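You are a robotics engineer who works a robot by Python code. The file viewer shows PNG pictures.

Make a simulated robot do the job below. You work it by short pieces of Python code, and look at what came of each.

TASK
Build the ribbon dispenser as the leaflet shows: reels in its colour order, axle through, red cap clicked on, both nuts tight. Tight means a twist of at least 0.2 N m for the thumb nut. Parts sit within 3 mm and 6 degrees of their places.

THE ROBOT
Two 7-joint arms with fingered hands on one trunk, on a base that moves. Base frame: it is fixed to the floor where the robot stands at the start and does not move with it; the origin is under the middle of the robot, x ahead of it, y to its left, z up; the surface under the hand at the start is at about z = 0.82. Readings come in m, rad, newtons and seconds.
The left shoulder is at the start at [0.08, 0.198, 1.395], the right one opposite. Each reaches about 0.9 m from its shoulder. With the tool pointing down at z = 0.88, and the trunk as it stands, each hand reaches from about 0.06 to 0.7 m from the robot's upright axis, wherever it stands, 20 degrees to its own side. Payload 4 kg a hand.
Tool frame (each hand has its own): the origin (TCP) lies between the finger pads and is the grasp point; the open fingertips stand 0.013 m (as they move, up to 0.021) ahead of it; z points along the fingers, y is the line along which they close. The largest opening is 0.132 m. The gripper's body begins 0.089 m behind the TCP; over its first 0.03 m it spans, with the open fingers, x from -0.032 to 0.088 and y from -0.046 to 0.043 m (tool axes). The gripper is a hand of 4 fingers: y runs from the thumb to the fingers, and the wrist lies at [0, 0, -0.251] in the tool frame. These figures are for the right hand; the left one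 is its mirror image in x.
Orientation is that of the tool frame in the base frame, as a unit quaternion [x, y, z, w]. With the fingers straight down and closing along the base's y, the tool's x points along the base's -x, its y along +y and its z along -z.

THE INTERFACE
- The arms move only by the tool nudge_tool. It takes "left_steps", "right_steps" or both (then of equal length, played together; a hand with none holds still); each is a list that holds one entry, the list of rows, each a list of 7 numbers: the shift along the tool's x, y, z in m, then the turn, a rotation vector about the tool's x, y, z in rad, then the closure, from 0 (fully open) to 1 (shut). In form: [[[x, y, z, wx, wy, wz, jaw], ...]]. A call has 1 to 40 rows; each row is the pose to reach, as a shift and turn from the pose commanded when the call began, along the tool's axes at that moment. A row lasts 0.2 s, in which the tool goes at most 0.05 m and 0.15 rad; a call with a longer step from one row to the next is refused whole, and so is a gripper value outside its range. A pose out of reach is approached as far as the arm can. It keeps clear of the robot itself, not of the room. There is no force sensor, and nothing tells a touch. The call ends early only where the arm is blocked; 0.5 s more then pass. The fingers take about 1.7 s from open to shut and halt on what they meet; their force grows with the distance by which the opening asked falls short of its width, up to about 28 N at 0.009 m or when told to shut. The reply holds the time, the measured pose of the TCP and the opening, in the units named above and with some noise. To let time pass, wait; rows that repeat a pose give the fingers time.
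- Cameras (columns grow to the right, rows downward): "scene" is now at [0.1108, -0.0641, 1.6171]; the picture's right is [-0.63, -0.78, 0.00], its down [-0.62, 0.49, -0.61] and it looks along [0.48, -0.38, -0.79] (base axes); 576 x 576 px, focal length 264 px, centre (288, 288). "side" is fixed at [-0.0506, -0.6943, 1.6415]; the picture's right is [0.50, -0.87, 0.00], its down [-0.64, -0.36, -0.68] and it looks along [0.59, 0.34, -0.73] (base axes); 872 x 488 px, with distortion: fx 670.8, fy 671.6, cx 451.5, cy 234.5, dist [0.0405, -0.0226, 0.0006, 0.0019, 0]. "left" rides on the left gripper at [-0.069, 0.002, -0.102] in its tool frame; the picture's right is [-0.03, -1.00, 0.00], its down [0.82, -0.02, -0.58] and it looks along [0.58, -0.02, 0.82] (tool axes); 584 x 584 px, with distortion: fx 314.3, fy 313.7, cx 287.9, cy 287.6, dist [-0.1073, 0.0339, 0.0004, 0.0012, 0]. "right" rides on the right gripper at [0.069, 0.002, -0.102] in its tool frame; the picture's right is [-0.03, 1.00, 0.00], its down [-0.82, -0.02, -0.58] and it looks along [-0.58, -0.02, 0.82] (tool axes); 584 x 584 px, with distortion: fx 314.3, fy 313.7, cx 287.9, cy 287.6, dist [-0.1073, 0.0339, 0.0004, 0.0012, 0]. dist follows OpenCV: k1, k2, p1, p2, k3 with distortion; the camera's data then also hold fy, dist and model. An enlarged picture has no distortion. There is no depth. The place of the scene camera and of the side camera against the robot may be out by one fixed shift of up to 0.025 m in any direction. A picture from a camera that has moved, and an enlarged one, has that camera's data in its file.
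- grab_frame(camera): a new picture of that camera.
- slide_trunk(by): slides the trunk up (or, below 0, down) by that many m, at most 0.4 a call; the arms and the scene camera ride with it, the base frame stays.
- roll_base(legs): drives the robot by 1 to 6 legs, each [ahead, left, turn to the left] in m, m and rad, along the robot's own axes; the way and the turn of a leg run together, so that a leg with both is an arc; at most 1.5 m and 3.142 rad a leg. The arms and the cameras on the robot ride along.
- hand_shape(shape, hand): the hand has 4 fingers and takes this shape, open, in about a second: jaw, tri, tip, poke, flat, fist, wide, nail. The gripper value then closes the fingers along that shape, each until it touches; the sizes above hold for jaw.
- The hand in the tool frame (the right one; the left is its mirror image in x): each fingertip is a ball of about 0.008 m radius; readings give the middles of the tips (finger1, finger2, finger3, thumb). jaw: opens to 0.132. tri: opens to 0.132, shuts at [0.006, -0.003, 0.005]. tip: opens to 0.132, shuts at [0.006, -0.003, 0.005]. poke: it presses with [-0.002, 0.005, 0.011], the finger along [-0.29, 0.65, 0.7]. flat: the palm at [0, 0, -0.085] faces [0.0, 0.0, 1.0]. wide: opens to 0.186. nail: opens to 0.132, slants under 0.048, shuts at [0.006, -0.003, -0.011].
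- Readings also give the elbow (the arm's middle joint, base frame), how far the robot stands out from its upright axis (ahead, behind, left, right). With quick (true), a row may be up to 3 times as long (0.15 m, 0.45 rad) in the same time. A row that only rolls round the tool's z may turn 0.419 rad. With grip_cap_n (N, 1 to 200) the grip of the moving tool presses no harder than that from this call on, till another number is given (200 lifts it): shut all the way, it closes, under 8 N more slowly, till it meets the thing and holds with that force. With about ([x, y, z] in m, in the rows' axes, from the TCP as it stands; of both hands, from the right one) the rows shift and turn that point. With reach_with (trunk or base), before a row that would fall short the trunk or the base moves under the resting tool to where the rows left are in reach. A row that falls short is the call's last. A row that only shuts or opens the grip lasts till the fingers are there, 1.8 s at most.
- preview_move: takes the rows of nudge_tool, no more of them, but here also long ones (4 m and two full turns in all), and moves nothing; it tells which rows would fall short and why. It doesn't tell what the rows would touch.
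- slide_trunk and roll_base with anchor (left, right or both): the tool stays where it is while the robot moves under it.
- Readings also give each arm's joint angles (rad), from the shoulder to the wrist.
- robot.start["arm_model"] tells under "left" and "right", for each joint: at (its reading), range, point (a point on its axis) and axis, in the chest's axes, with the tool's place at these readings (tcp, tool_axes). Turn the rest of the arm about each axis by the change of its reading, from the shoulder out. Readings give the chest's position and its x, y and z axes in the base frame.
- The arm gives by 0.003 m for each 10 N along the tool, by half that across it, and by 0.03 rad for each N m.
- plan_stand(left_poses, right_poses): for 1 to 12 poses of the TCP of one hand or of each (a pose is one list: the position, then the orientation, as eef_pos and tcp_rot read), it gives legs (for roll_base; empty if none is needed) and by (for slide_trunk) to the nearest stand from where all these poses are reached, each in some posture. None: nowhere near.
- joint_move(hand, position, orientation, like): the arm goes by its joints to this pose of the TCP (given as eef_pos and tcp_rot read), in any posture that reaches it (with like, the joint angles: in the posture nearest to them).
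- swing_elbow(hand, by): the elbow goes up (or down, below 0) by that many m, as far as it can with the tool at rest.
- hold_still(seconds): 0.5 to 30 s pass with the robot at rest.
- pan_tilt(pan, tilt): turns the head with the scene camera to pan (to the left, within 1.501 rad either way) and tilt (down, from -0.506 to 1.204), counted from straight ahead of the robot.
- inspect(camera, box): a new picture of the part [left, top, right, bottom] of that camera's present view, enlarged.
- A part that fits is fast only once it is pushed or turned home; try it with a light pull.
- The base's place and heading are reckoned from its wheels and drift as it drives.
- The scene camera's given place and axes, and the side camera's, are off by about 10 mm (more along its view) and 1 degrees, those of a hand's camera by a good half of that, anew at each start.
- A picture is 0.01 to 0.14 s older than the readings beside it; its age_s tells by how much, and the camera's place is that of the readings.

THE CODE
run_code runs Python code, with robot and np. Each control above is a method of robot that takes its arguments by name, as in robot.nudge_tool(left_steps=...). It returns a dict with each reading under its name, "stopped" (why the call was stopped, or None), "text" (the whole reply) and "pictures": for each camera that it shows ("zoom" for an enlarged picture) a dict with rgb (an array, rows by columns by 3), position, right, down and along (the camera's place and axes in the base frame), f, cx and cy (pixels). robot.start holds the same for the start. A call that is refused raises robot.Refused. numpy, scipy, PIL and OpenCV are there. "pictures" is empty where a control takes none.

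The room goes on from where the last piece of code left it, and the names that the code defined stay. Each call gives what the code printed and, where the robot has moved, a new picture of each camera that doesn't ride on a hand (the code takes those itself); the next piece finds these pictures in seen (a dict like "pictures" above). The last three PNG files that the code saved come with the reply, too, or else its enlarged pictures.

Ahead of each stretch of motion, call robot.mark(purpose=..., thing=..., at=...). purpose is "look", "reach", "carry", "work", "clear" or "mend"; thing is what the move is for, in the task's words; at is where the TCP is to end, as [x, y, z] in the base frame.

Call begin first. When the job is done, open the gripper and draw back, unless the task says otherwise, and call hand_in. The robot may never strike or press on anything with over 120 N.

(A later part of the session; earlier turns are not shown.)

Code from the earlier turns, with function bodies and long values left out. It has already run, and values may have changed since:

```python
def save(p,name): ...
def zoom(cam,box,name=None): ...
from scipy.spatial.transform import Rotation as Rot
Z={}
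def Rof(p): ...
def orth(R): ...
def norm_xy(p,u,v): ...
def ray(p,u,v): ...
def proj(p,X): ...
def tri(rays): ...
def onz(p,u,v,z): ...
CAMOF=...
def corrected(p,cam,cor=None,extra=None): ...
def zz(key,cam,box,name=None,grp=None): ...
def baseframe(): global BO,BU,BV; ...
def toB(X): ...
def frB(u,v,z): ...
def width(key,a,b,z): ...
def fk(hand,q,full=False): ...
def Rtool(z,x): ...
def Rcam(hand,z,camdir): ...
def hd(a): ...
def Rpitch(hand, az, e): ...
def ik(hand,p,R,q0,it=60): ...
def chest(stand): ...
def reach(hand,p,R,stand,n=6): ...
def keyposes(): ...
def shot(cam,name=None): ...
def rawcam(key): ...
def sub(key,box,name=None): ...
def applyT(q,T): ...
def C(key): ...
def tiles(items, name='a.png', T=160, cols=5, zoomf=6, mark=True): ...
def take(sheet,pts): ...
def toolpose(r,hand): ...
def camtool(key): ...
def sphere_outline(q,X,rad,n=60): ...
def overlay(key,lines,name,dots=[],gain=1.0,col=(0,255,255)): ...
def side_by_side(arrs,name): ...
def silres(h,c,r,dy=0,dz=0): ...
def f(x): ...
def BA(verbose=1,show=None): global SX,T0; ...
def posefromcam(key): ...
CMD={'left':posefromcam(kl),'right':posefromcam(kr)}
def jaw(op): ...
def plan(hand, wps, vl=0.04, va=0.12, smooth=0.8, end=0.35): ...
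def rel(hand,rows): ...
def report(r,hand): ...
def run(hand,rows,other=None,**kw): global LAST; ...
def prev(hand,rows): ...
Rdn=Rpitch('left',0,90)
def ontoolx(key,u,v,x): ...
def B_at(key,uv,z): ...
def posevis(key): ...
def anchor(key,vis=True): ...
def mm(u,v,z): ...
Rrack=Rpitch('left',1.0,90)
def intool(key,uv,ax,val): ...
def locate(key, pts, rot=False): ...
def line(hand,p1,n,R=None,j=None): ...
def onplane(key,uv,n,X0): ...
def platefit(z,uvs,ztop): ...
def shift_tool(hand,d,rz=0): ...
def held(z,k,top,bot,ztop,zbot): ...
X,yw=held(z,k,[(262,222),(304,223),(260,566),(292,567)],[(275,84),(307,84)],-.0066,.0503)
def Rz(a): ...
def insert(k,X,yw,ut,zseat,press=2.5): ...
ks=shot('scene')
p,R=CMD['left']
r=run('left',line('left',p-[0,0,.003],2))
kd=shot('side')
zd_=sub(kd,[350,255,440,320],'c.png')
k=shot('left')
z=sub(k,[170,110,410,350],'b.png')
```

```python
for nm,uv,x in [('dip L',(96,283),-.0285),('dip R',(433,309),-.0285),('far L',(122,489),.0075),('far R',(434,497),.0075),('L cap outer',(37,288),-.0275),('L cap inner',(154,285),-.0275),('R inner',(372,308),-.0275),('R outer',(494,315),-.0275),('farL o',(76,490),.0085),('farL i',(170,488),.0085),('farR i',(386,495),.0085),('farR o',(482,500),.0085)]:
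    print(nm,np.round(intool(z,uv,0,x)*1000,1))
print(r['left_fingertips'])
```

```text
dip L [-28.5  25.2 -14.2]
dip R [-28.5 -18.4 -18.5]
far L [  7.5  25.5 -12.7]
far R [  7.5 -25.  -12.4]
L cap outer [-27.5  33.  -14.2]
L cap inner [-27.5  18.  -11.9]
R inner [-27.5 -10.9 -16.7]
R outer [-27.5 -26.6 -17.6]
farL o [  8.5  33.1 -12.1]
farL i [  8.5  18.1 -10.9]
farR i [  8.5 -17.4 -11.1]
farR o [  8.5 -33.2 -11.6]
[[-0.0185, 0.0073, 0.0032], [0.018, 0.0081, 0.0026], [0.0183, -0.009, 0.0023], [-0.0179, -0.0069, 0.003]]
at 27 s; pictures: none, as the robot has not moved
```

```python
def release_and_reach(zrel,op,u,v,thing,relop=.014,nm='divider'):
    p,R=CMD['left']; b=toB(p)*1000
    robot.mark(purpose='clear',thing=nm,at=mm(b[0],b[1],88).tolist())
    q=mm(b[0],b[1],zrel)
    r=run('left',([(q,R,1.0)] if abs(zrel-b[2])>.5 else [])+[(q,R,jaw(relop))])
    robot.mark(purpose='reach',thing=thing,at=mm(u,v,47.5).tolist())
    rows=plan('left',[(mm(b[0],b[1],88),Rdn,None,.6),(mm(u,v,88),Rrack,jaw(op)),(mm(u,v,47.5),Rrack,None,.4)])
    r=run('left',rows)
    k=shot('left'); print(toB(posefromcam(k)[0])*1000)
    z=sub(k,[180,150,400,370],'a.png'); return r,k,z
CMD['left']=(CMD['left'][0],Rz(.009)@CMD['left'][1])
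r,k,z=release_and_reach(47.5,.015,-125,110,'divider',relop=.02,nm='second dark end plate')
```

```text
t=28.6 left stop=None B=[-101.2  -40.2   46.3] err(uvz)=[ 0.2 -0.4 -1.2] rot=[-2.  2. -0.] gap=0.0198 q=[-0.616, -0.206, 0.565, 1.478, 2.283, 2.323, -2.218]
t=31.0 left stop=None B=[-126.3  109.4   46. ] err(uvz)=[-1.3 -0.6 -1.5] rot=[ 4.  1. -5.] gap=0.0139 q=[-0.597, 0.429, 0.295, 0.937, 2.454, 2.047, -2.046]
[-125.1665  110.3405   45.9253]
at 31 s; pictures: scene, side, a.png
```

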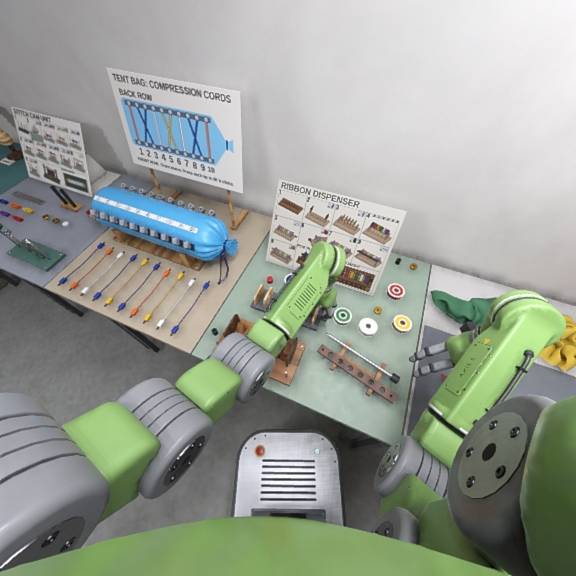

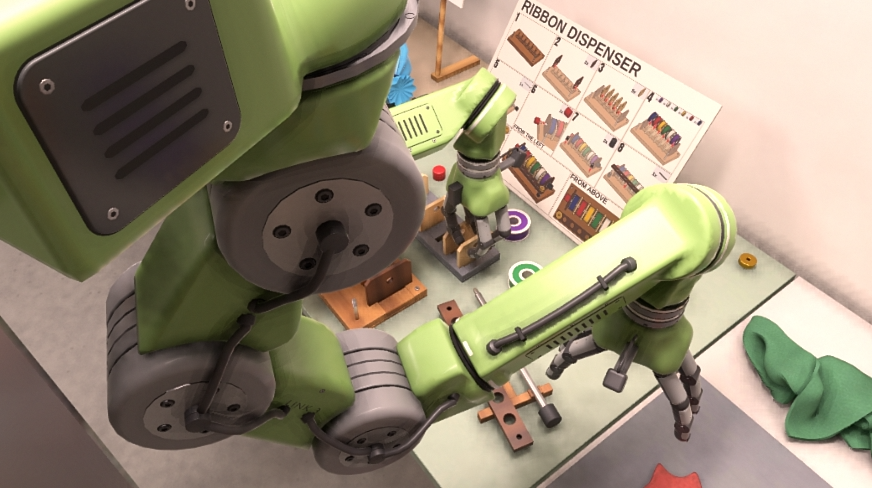

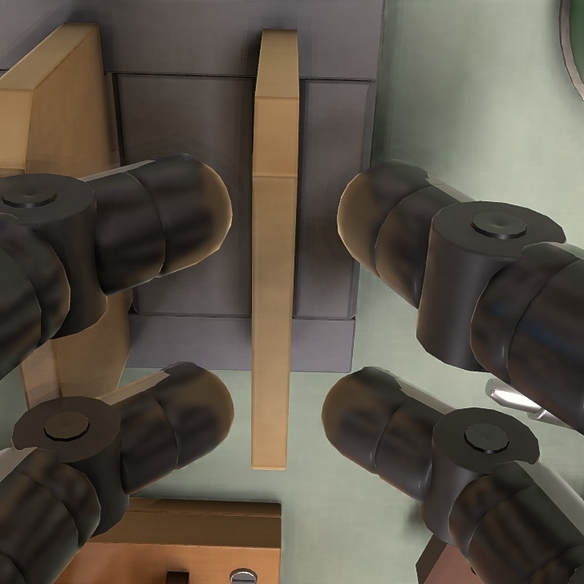

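```python
def grip_and_carry(r,k,z,uvs,ut,dz=0,cap=10):
    pc,Rc=posefromcam(k); pe,Re=toolpose(r,'left'); pm=(pc+pe)/2
    c,yaw=platefit(z,uvs,toB(pm)[2]-.0473)
    CMD['left']=(pm,CMD['left'][1])
    p,R=shift_tool('left',[0,c[1],-dz],yaw)
    r=run('left',[(p,R,jaw(.009)),(p,R,1.0)],grip_cap_n=cap); print(r['left_fingertips'])
    k=shot('left'); z=sub(k,[180,150,400,370],'a.png')
    u0,v0,z0=toB(CMD['left'][0])*1000
    robot.mark(purpose='carry',thing='divider',at=mm(ut,-38,47).tolist())
    vt=-37.8+c[0]*1000
    rows=plan('left',[(mm(u0,v0,z0+17),None,None,.25),(mm(u0,v0-8,128),None,None,.8),(mm(ut,vt+5,130),Rdn,None),(mm(ut,vt,76),Rdn,None,.5)])
    r=run('left',rows)
    k=shot('left'); print(toB(posefromcam(k)[0])*1000)
    z=sub(k,[150,90,430,370],'b.png'); return r,k,z
r,k,z=grip_and_carry(r,k,z,[(253,177),(297,177),(252,469),(286,469)],-68,dz=.001)
```

```text
plate centre (tool) [-0.8  1.5 -1.3] yaw mrad -8 len 52.1 thick 5.8
t=31.9 left stop=None B=[-124.3  110.2   46.1] err(uvz)=[-0.1  0.3 -0.8] rot=[ 6.  1. -7.] gap=0.0082 q=[-0.595, 0.426, 0.297, 0.942, 2.452, 2.051, -2.04]
[[-0.0189, 0.0087, 0.0031], [0.0182, 0.0087, 0.003], [0.0187, -0.0081, 0.0036], [-0.0178, -0.0087, 0.0035]]
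t=34.8 left stop=None B=[-66.9 -38.7  75.4] err(uvz)=[ 1.1 -0.1 -0.6] rot=[ 0.  2. -9.] gap=0.0082 q=[-0.522, -0.274, 0.717, 1.457, 2.197, 2.443, -2.396]
[-68.0477 -38.4494  75.7495]
at 35 s; pictures: scene, side, a.png, b.png
```

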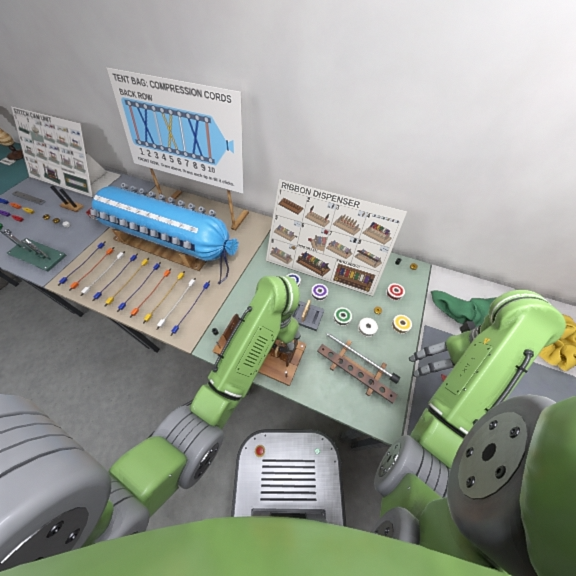

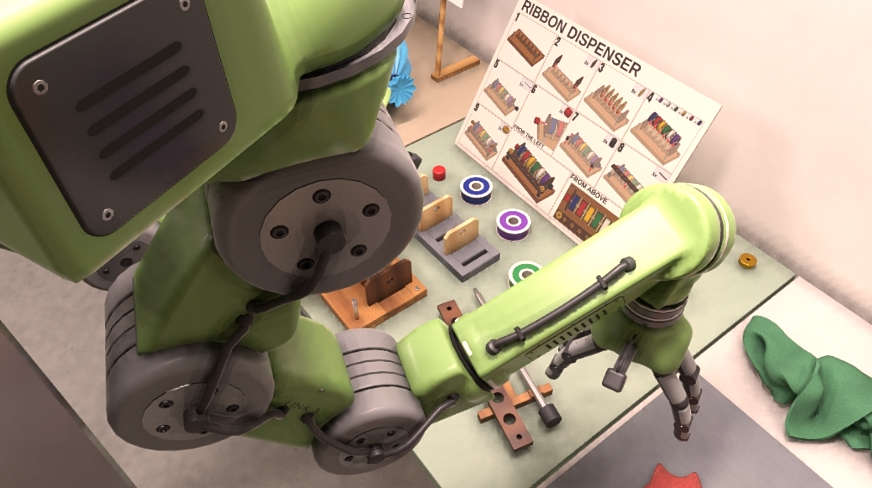

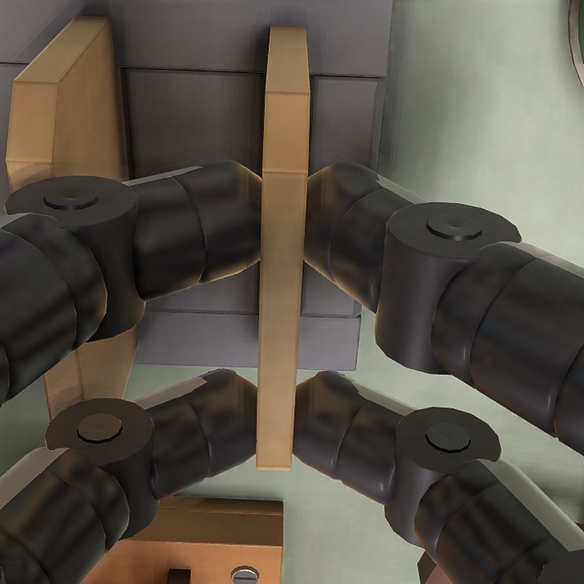

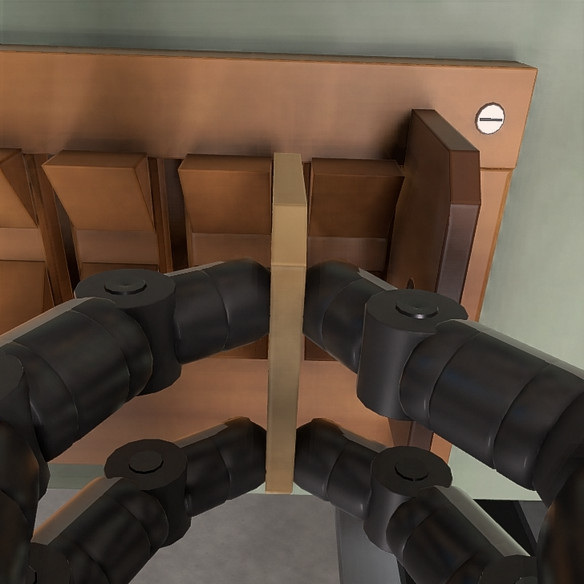

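```python
def ztop_from_len(z,top,L):
    f=lambda zt: np.linalg.norm(np.mean([intool(z,uv,2,zt) for uv in top[:2]],0)-np.mean([intool(z,uv,2,zt) for uv in top[2:]],0))-L
    from scipy.optimize import brentq
    return brentq(f,-.03,.02)
p,R=locate(k,[(z,'screwR',490,118),(z,'cBR',538,68),(z,'w4bL',42,165),(z,'w4bR',134,166),(z,'w5bL',178,171),(z,'w6bL',313,174),(z,'w4iL',73,229),(z,'w4iR',154,231)])
top=[(272,264),(305,265),(266,491),(292,492)]
zt=ztop_from_len(z,top,.052); print('ztop',zt)
X,yw=held(z,k,top,[(274,153),(302,154)],zt,zt+.0473)
print('dark top',B_at(z,(451,203),.0565),B_at(z,(480,204),.0565))
```

```text
res [ 0.1  0.6 -0.1 -1.1 -0.2  0.2 -1.7  2.  -0.1 -1.7  0.3 -0.6  2.8  0.3 -0.8  0.6] extra [-0.4  1.   0.1 -0.3  0.6 -0.8] TCP [-67.7 -39.3  76.2]
ztop -0.0024284435689362234
plate centre (tool) [-2.3  0.2 -2.4] yaw mrad 4 len 52.0 thick 5.6
bottom far (tool) [-35.9   0.6  44.9] tongue centre B [-66.7 -37.1  20.3] yaw vs slot mrad -13
dark top [-99.4  -6.2  56.5] [-105.1   -6.2   56.5]
at 35 s; pictures: none, as the robot has not moved
```

```python
def insert2(k,X,yw,ut,zend,n2=4):
    p,R=posevis(k); CMD['left']=(p,CMD['left'][1]); u,v,z_=toB(p)*1000
    u+=ut-X[0]*1000; v+=-37.8-X[1]*1000; R=Rz(-yw)@CMD['left'][1]
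    rows=line('left',mm(u,v,63),2,R); p0=CMD['left']; CMD['left']=rows[-1][:2]
    rows+=line('left',mm(u,v,zend),n2); CMD['left']=p0
    r=run('left',rows); return r
r=insert2(k,X,yw,-68,51.5)
k=shot('left'); print(toB(posefromcam(k)[0])*1000)
z=sub(k,[150,90,430,370],'a.png')
```

```text
t=36.2 left stop=None B=[-68.6 -39.9  50.9] err(uvz)=[ 0.4  0.1 -0.6] rot=[ 3. -7. -1.] gap=0.0082 q=[-0.52, -0.248, 0.63, 1.461, 2.283, 2.335, -2.3]
[-67.8315 -39.0725  51.8708]
at 36 s; pictures: scene, side, a.png
```

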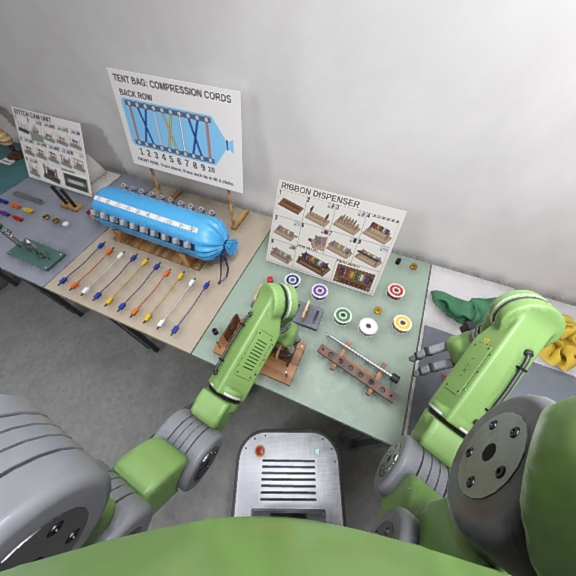

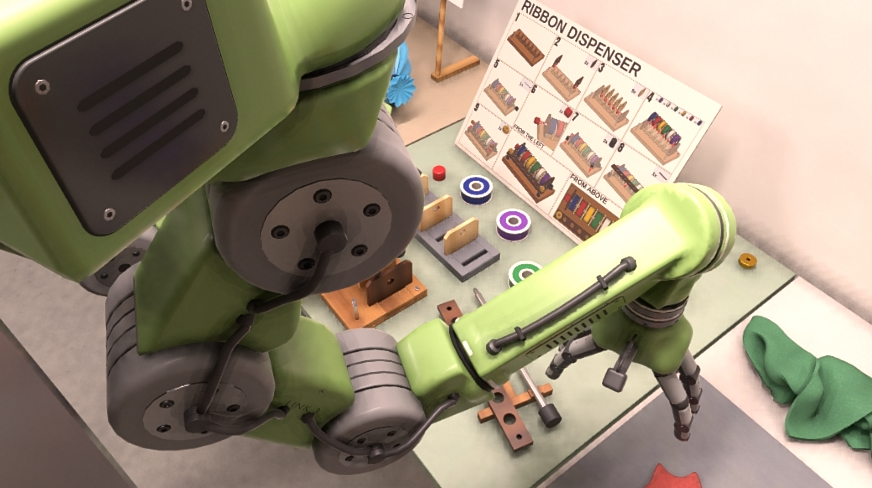

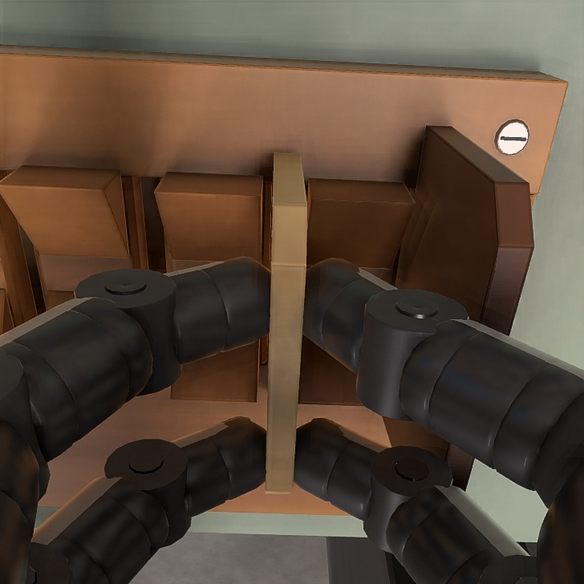

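```python
p,R=CMD['left']
r=run('left',[(p,R,jaw(.011))]); print(r['left_fingertips'])
k=shot('left'); print(toB(posefromcam(k)[0])*1000)
z=sub(k,[150,90,430,370],'a.png')
```

```text
t=36.9 left stop=None B=[-68.5 -40.1  51. ] err(uvz)=[ 0.6 -0.  -0.5] rot=[ 3. -7. -1.] gap=0.0099 q=[-0.52, -0.25, 0.63, 1.461, 2.283, 2.334, -2.3]
[[-0.0174, 0.0107, 0.004], [0.0181, 0.0106, 0.0045], [0.0179, -0.0095, 0.0039], [-0.0182, -0.0118, 0.0041]]
[-67.7073 -39.2846  51.9362]
at 37 s; pictures: scene, side, a.png
```

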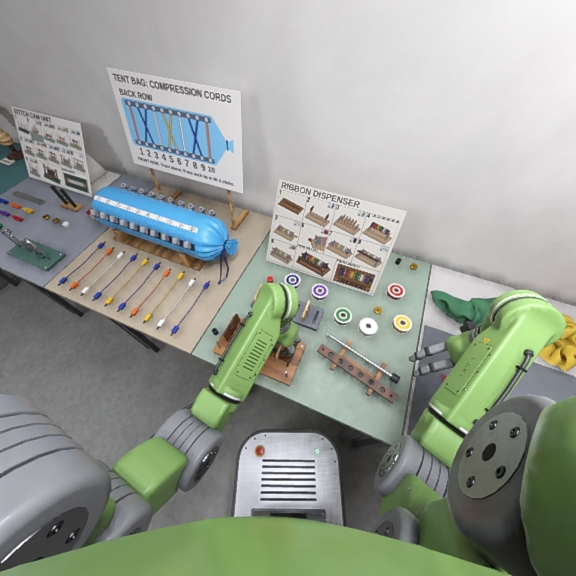

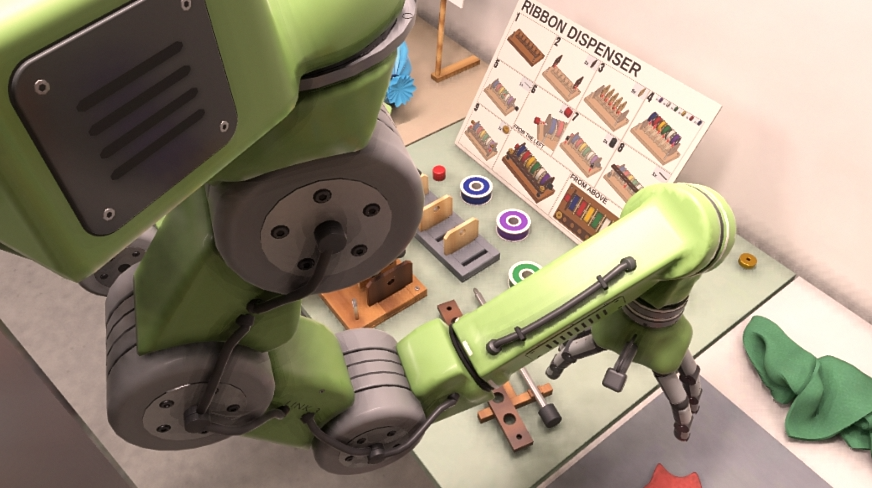

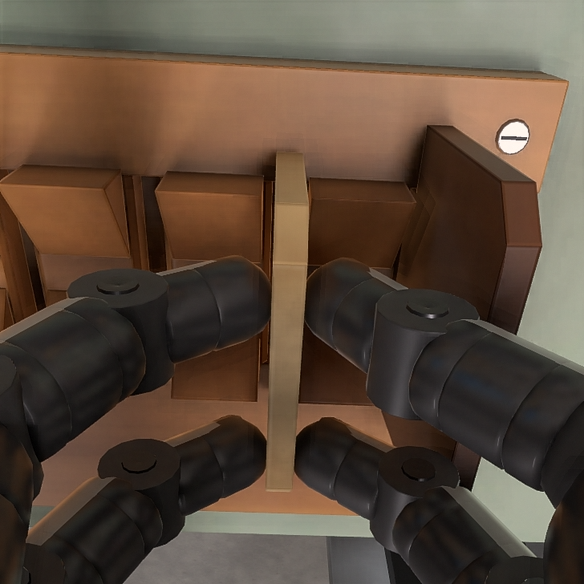

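```python
p,R=CMD['left']
r=run('left',[(p+.0015*BU+[0,0,.0015],R,jaw(.0145)),(p+.0015*BU+[0,0,.002],R,jaw(.0145))]); print(r['left_fingertips'])
k=shot('left'); print(toB(posefromcam(k)[0])*1000)
z=sub(k,[150,90,430,370],'a.png')
```

```text
t=37.7 left stop=None B=[-66.6 -39.2  52.7] err(uvz)=[ 1.   0.8 -0.8] rot=[ 3. -7. -1.] gap=0.0149 q=[-0.515, -0.251, 0.637, 1.461, 2.278, 2.34, -2.311]
[[-0.0175, 0.014, 0.0041], [0.0181, 0.013, 0.0047], [0.0183, -0.0138, 0.005], [-0.0178, -0.0141, 0.0048]]
[-66.1278 -39.1601  51.8586]
at 38 s; pictures: scene, side, a.png
```

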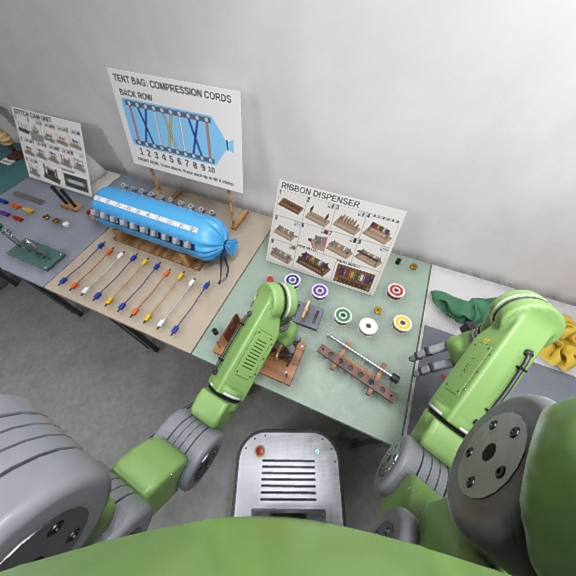

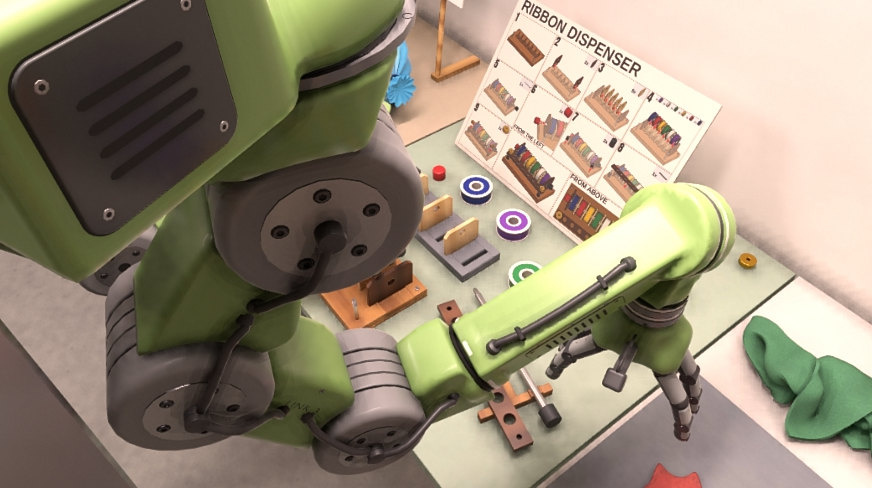

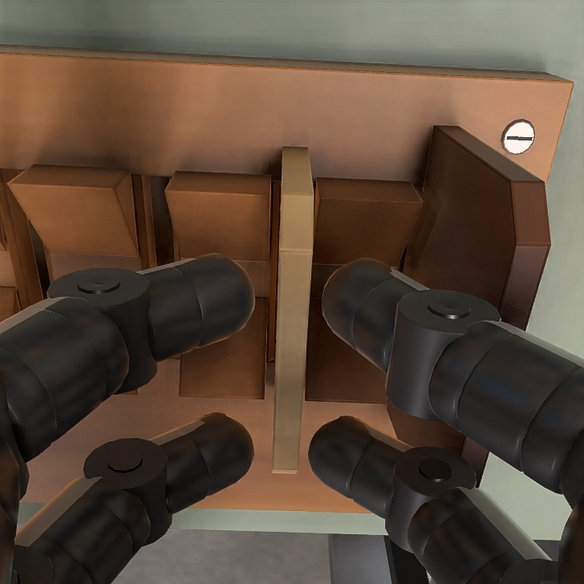

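```python
p,R=locate(k,[(z,'screwR',518.5,136),(z,'cBR',574,82),(z,'w4bL',7,183),(z,'w4bR',112,187),(z,'w5bL',164,190),(z,'w5fL',179,397),(z,'w4iL',49,253),(z,'w4iR',137,256)])
def seated(k,z,top,L=.052):
    zt=ztop_from_len(z,top,L); p,R=posevis(k)
    print('top corners B',[np.round(toB(p+R@intool(z,uv,2,zt))*1000,1).tolist() for uv in top])
seated(k,z,[(279,249),(312,250),(272,472),(298,473)])
print('dark top',B_at(z,(517,245),.0565),B_at(z,(550,246),.0565))
```

```text
res [ 0.1  1.4  0.5 -1.5 -0.   0.3 -0.1  1.   0.4  0.4 -0.4 -1.4 -0.1 -0.4 -0.4  0.3] extra [ 0.9  1.5 -0.2  0.   0.4 -0.1] TCP [-67.2 -40.2  52.9]
top corners B [[-65.1, -11.4, 49.5], [-70.9, -11.3, 49.5], [-65.4, -63.3, 49.6], [-71.3, -63.3, 49.6]]
dark top [-104.4   -6.4   56.5] [-109.9   -6.3   56.5]
at 38 s; pictures: none, as the robot has not moved
```

```python
ks_=[kk for kk in Z if kk[0]=='z' and CAMOF[kk]=='left'][-4:]; print(ks_)
print('before opening',B_at(ks_[1],(498,245),.0565),B_at(ks_[1],(534,247),.0565),B_at(ks_[1],(512,137),.001),B_at(ks_[1],(426,126),0))
print('now',B_at(z,(434,125),0),B_at(z,(456,126),0))
kd=shot('side'); zd_=sub(kd,[345,240,445,320],'c.png')
sub(k,[330,170,470,310],'a.png'); ks=shot('scene'); zs=sub(ks,[262,322,310,370],'b.png')
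```

```text
['z100', 'z102', 'z104', 'z106']
before opening [-101.6   -5.1   56.5] [-107.6   -5.1   56.5] [-119.     1.2    1. ] [-98.9   2.5   0. ]
now [-100.2    1.6    0. ] [-105.3    1.6    0. ]
at 38 s; pictures: c.png, a.png, b.png
```

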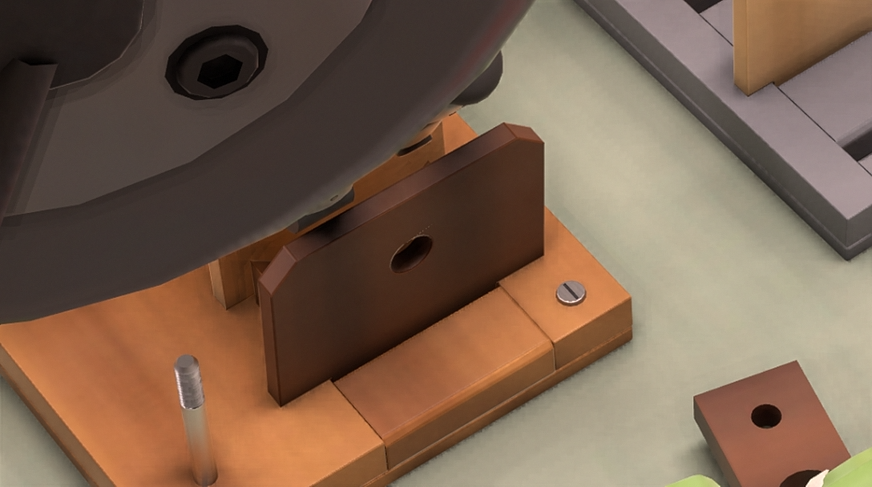

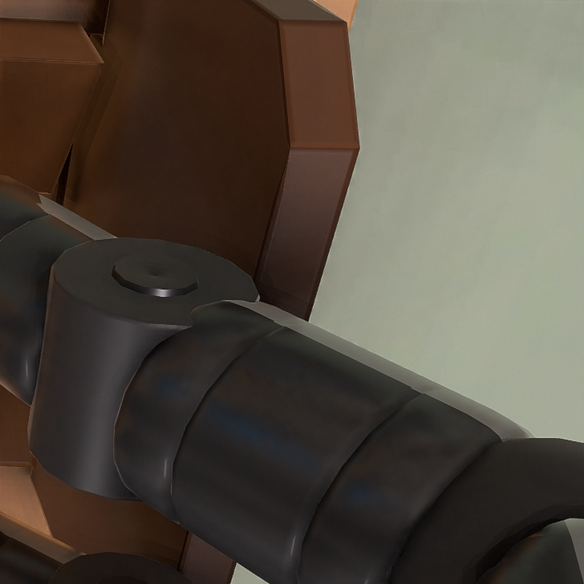

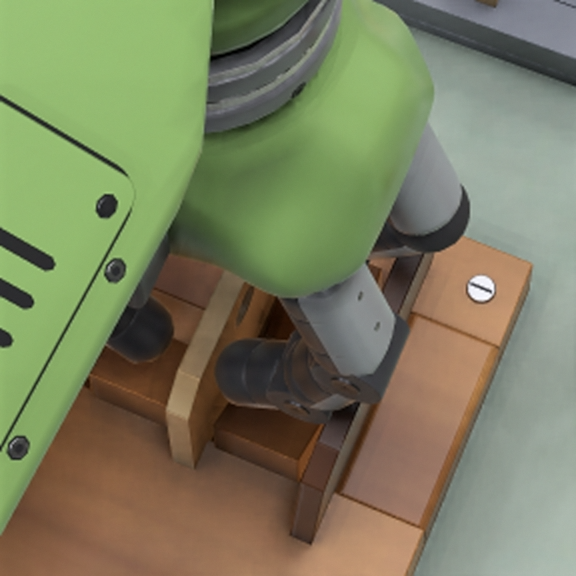

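```python
anchor(k); CMD['left']=(CMD['left'][0],R if False else CMD['left'][1])
robot.mark(purpose='reach',thing='divider',at=mm(-91,109,49).tolist())
b=toB(CMD['left'][0])*1000
rows=plan('left',[(mm(b[0]+1,b[1],88),Rdn,None,.5),(mm(-90.7,108.5,88),Rrack,jaw(.016)),(mm(-90.7,108.5,48.5),Rrack,None,.4)])
r=run('left',rows)
k=shot('left'); print(toB(posefromcam(k)[0])*1000)
z=sub(k,[180,150,400,370],'a.png')
kd=shot('side'); zd_=sub(kd,[345,240,445,320],'c.png')
ks=shot('scene'); zs=sub(ks,[262,322,310,370],'b.png')
```

```text
anchor left [-67.2 -40.2  52.9]
t=40.2 left stop=None B=[-91.4 109.9  49.2] err(uvz)=[-0.7  1.4  0.7] rot=[ 1.  6. -1.] gap=0.0154 q=[-0.534, 0.374, 0.358, 0.948, 2.435, 2.068, -2.119]
[-91.6303 108.9097  49.3678]
at 40 s; pictures: scene, side, a.png, c.png, b.png
```

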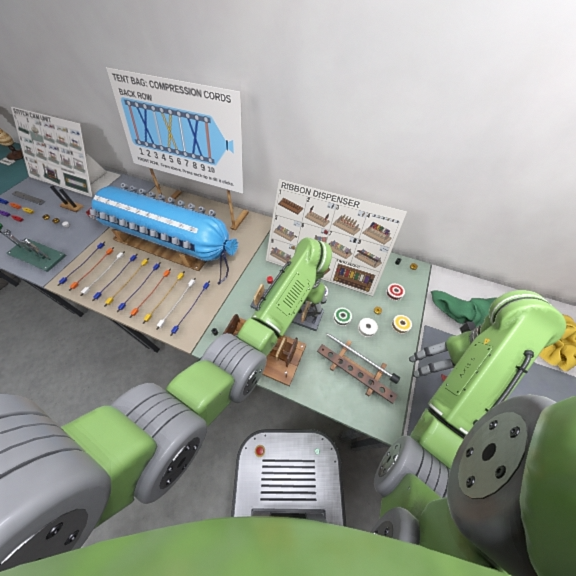

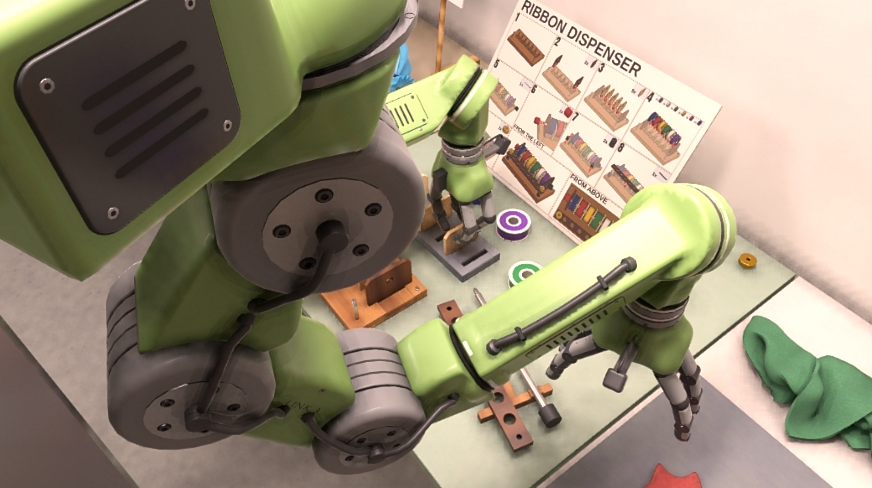

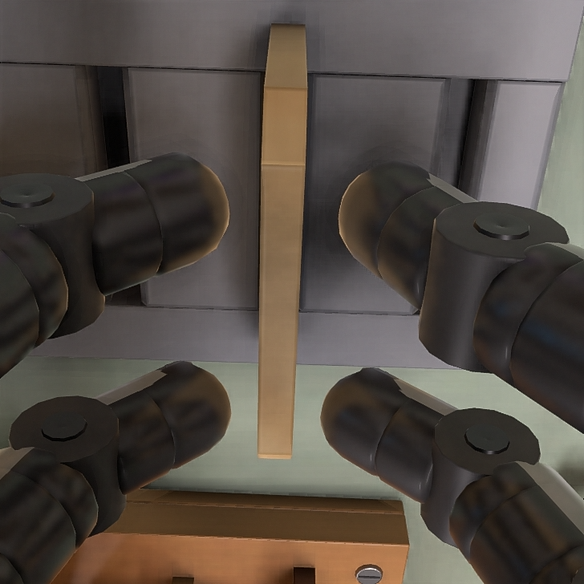

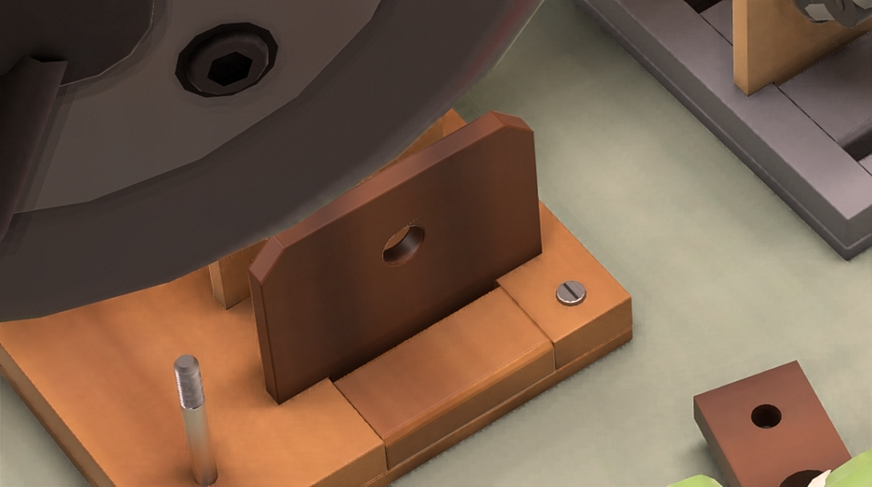

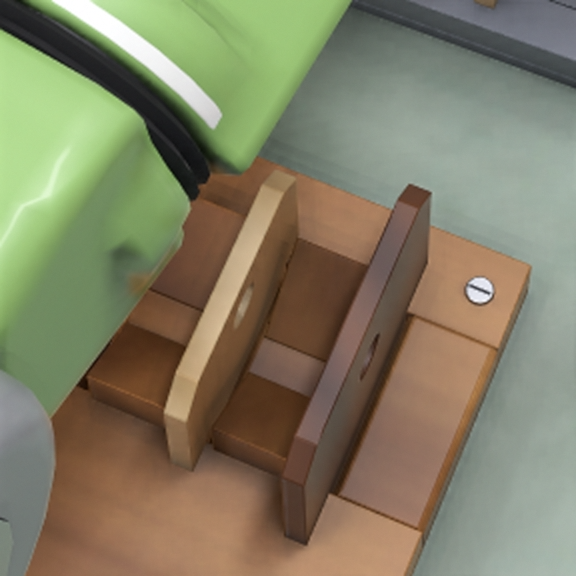

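```python
print('divider foot',toB(onplane(zd_,(225,307),BU,mm(-71,0,0)))*1000,'dark foot',toB(onplane(zd_,(279,403),BU,mm(-105,0,0)))*1000,'dark top',B_at(zd_,(505,124),.0565))
r,k,z=grip_and_carry(r,k,z,[(261,164),(305,165),(258,459),(292,459)],-34,dz=-.001)
```

```text
divider foot [-71.     -72.2706   1.4541] dark foot [-105.      -77.958     1.4814] dark top [-105.1   -6.3   56.5]
plate centre (tool) [-0.7  0.5  2. ] yaw mrad -7 len 53.3 thick 6.0
t=41.5 left stop=None B=[-91.  108.8  48.2] err(uvz)=[ 0.  -0.6 -0.1] rot=[-0.  8. -0.] gap=0.0023 q=[-0.534, 0.375, 0.354, 0.948, 2.436, 2.066, -2.108]
[[-0.0184, 0.009, 0.0054], [0.0183, 0.0093, 0.0045], [0.0178, -0.0099, 0.0048], [-0.0182, -0.0088, 0.0055]]
t=44.7 left stop=None B=[-32.3 -36.8  75.6] err(uvz)=[ 1.7  1.7 -0.4] rot=[4. 9. 1.] gap=0.0019 q=[-0.429, -0.363, 0.887, 1.323, 2.26, 2.346, -2.409]
[-32.6385 -36.7023  75.553 ]
at 45 s; pictures: scene, side, a.png, b.png
```

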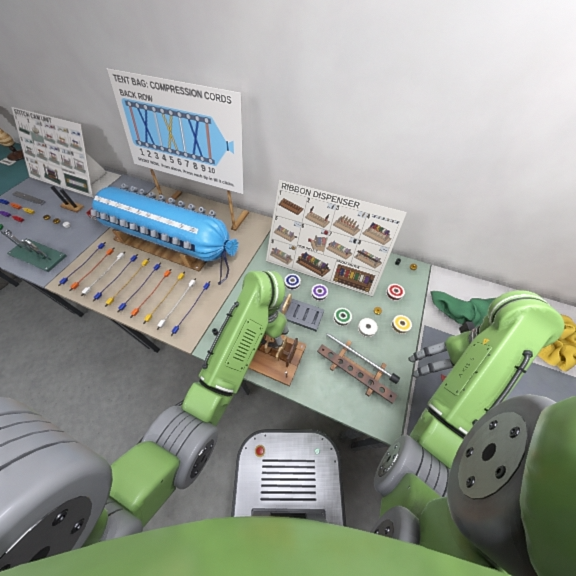

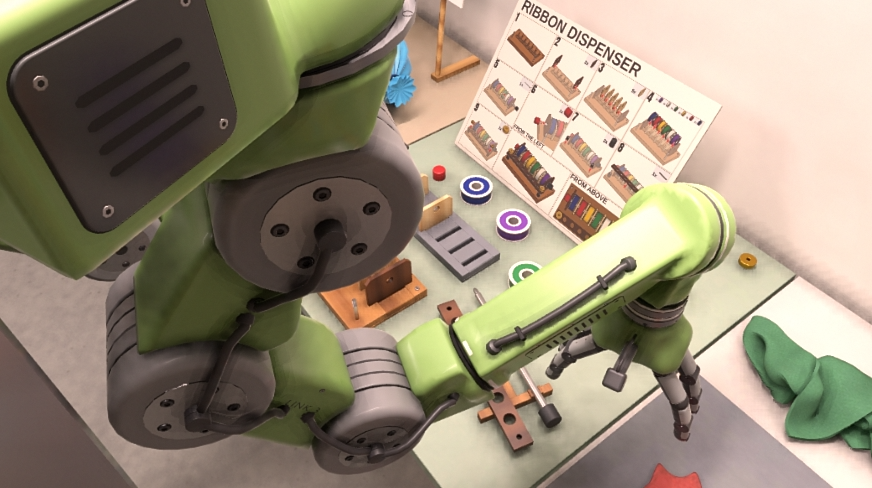

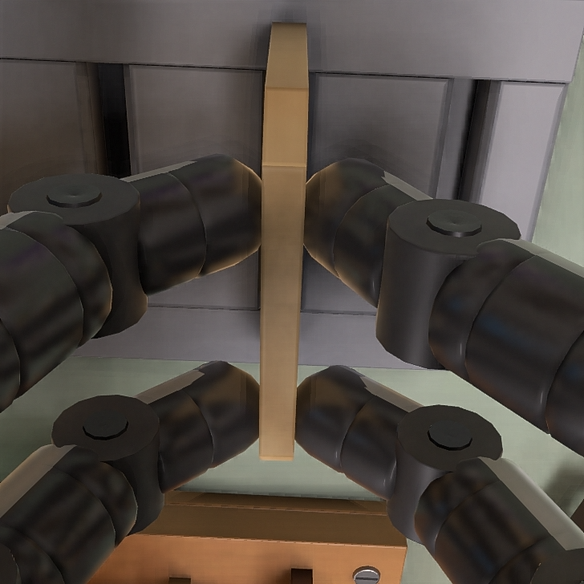

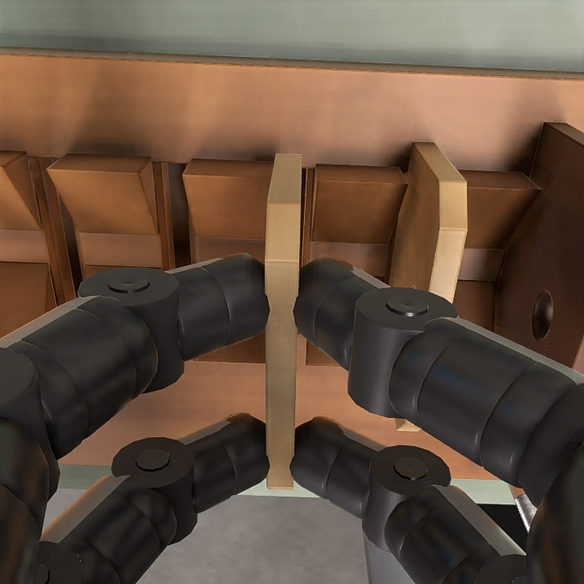

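```python
p,R=locate(k,[(z,'w3bL',47,169),(z,'w3bR',139,171),(z,'w4bL',181,175),(z,'w5bL',317,180),(z,'w5bR',406,183),(z,'w6bR',541,189),(z,'w3iL',77,232),(z,'w3iR',158,235)])
top=[(266,260),(299,261),(267,488),(293,488)]
zt=ztop_from_len(z,top,.0528); print('ztop',zt)
X,yw=held(z,k,top,[(275,154),(302,154)],zt,zt+.0473)
print('div6 top',B_at(z,(440,229),.0473),B_at(z,(468,230),.0473), r['left_fingertips'])
```

```text
res [-0.5 -0.4 -2.1  1.4  1.3 -0.8  0.4 -0.2  0.7  0.5 -0.5 -0.   2.3 -0.2 -1.4 -0.1] extra [ 0.4  1.1  0.4 -0.2  0.2  0.1] TCP [-33.1 -37.8  75.9]
ztop -0.00017937354672216757
plate centre (tool) [-1.7  0.6 -0.2] yaw mrad -20 len 52.8 thick 5.7
bottom far (tool) [-35.3   0.5  47.1] tongue centre B [-33.  -36.4  17.8] yaw vs slot mrad 21
div6 top [-65.4 -12.5  47.3] [-71.4 -12.5  47.3] [[-0.0179, 0.008, 0.0049], [0.0183, 0.0086, 0.0048], [0.0173, -0.0091, 0.004], [-0.0181, -0.0078, 0.0052]]
at 45 s; pictures: none, as the robot has not moved
```

```python
r=insert2(k,X,yw,-34,50.5)
k=shot('left'); print(toB(posefromcam(k)[0])*1000)
z=sub(k,[150,90,430,370],'a.png')
```

```text
t=46.1 left stop=None B=[-33.6 -39.6  49.8] err(uvz)=[ 0.5 -0.4 -0.7] rot=[ 1.  6. -0.] gap=0.0019 q=[-0.431, -0.346, 0.806, 1.326, 2.335, 2.238, -2.36]
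[-33.8197 -39.543   51.0991]
at 46 s; pictures: scene, side, a.png
```

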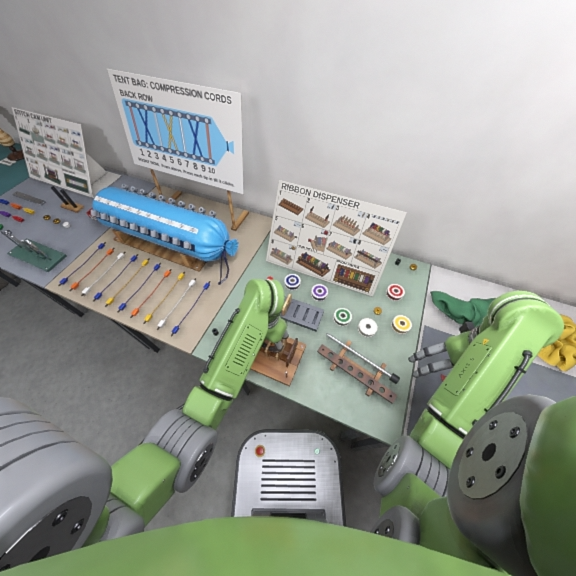

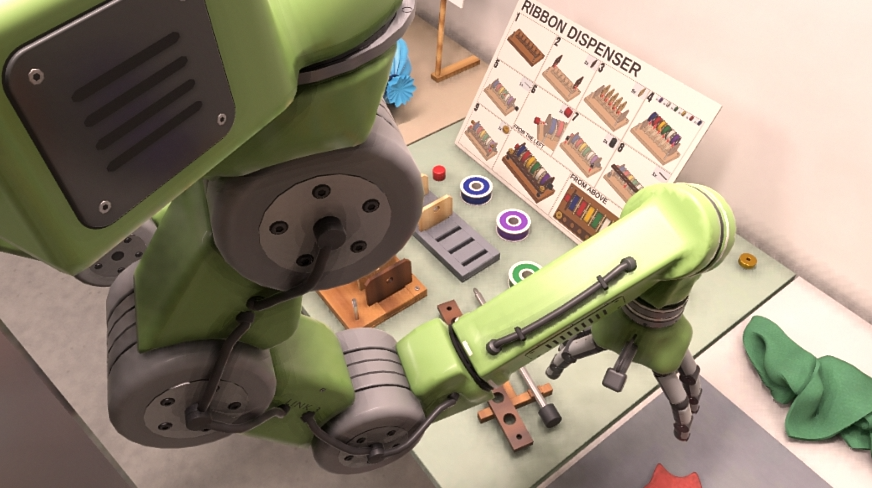

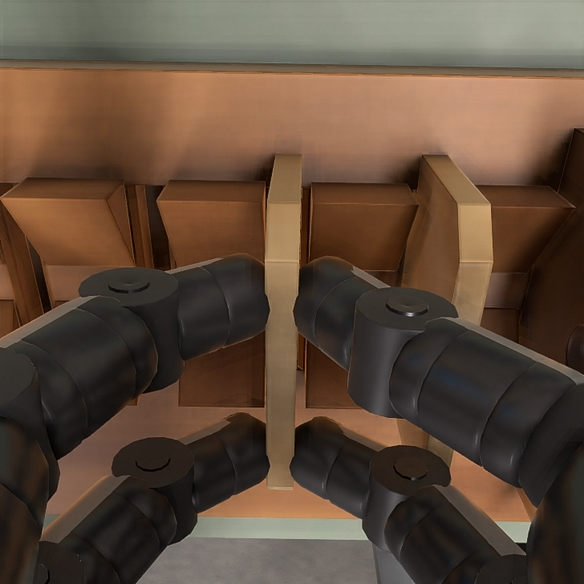

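```python
def release_and_reach(op,u,v,thing='divider',relop=.015,zg=47,R=None):
    p,R0=CMD['left']; b=toB(p)*1000; R=Rrack if R is None else R
    robot.mark(purpose='clear',thing='divider',at=mm(b[0],b[1],88).tolist())
    r=run('left',[(p,R0,jaw(relop))])
    kk=shot('left'); sub(kk,[150,90,430,370],'b.png')
    robot.mark(purpose='reach',thing=thing,at=mm(u,v,zg).tolist())
    rows=plan('left',[(mm(b[0],b[1],88),None,None,.6),(mm(u,v,88),R,jaw(op)),(mm(u,v,zg),R,None,.4)])
    r=run('left',rows)
    k=shot('left'); print(toB(posefromcam(k)[0])*1000)
    z=sub(k,[180,150,400,370],'a.png'); return r,k,z
r,k,z=release_and_reach(.016,-22.8,107)
```

```text
t=47.3 left stop=None B=[-33.6 -39.7  50.1] err(uvz)=[ 0.5 -0.5 -0.4] rot=[ 1.  6. -0.] gap=0.0142 q=[-0.431, -0.346, 0.806, 1.328, 2.335, 2.238, -2.36]
t=49.6 left stop=None B=[-22.6 106.5  47. ] err(uvz)=[ 0.2 -0.5  0. ] rot=[-1.  4. -5.] gap=0.0158 q=[-0.398, 0.288, 0.511, 0.848, 2.468, 2.016, -2.225]
[-23.2979 106.006   47.2368]
at 50 s; pictures: scene, side, b.png, a.png
```

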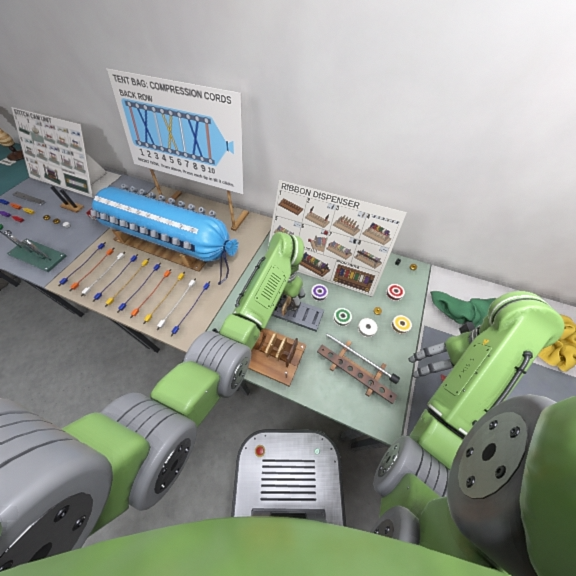

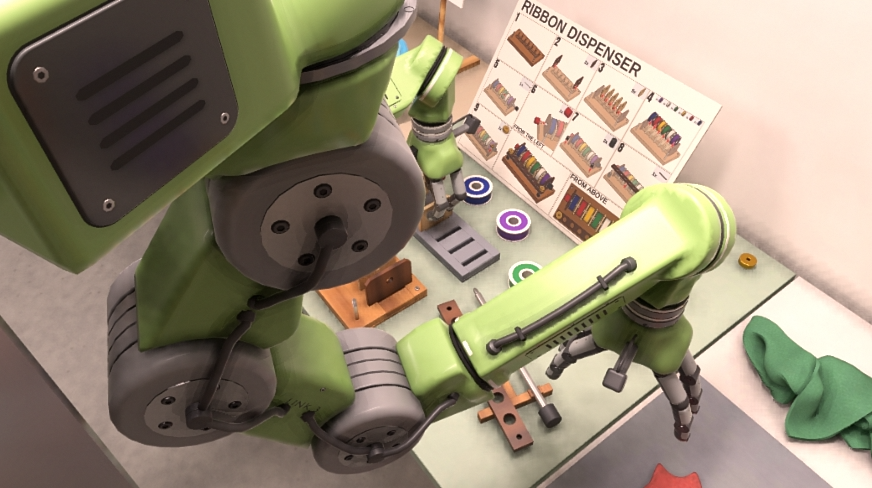

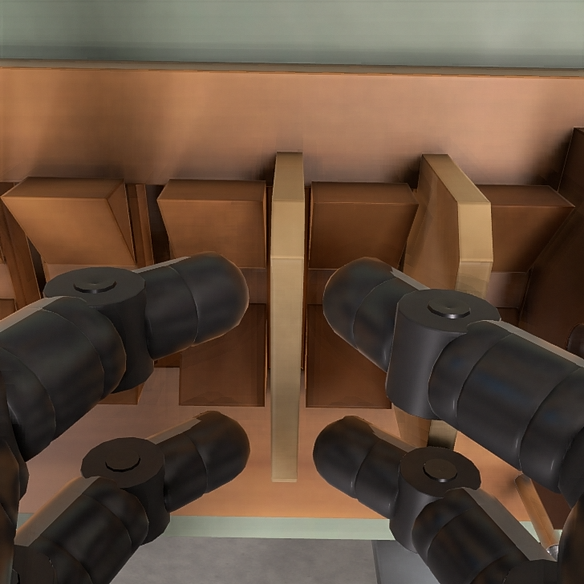

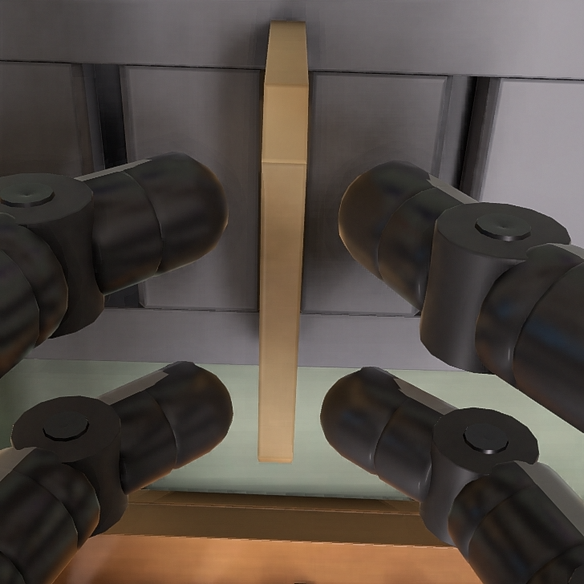

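```python
r,k,z=grip_and_carry(r,k,z,[(262,162),(306,163),(259,462),(293,462)],0,dz=-.0005)
```

```text
plate centre (tool) [-1.9  0.3 -0.2] yaw mrad -8 len 53.1 thick 5.8
t=50.8 left stop=None B=[-22.1 107.   45.7] err(uvz)=[ 0.6  0.7 -0.9] rot=[ 1.  6. -3.] gap=0.0072 q=[-0.398, 0.291, 0.51, 0.845, 2.466, 2.018, -2.218]
[[-0.0177, 0.008, 0.0045], [0.0181, 0.0076, 0.0044], [0.0173, -0.0084, 0.0036], [-0.0182, -0.0087, 0.004]]
t=53.5 left stop=None B=[  0.4 -40.5  75.5] err(uvz)=[ 0.4 -0.7 -0.5] rot=[ 2. 10. -5.] gap=0.0072 q=[-0.337, -0.391, 0.922, 1.304, 2.276, 2.321, -2.494]
[  0.2133 -40.5698  75.4904]
at 53 s; pictures: scene, side, a.png, b.png
```

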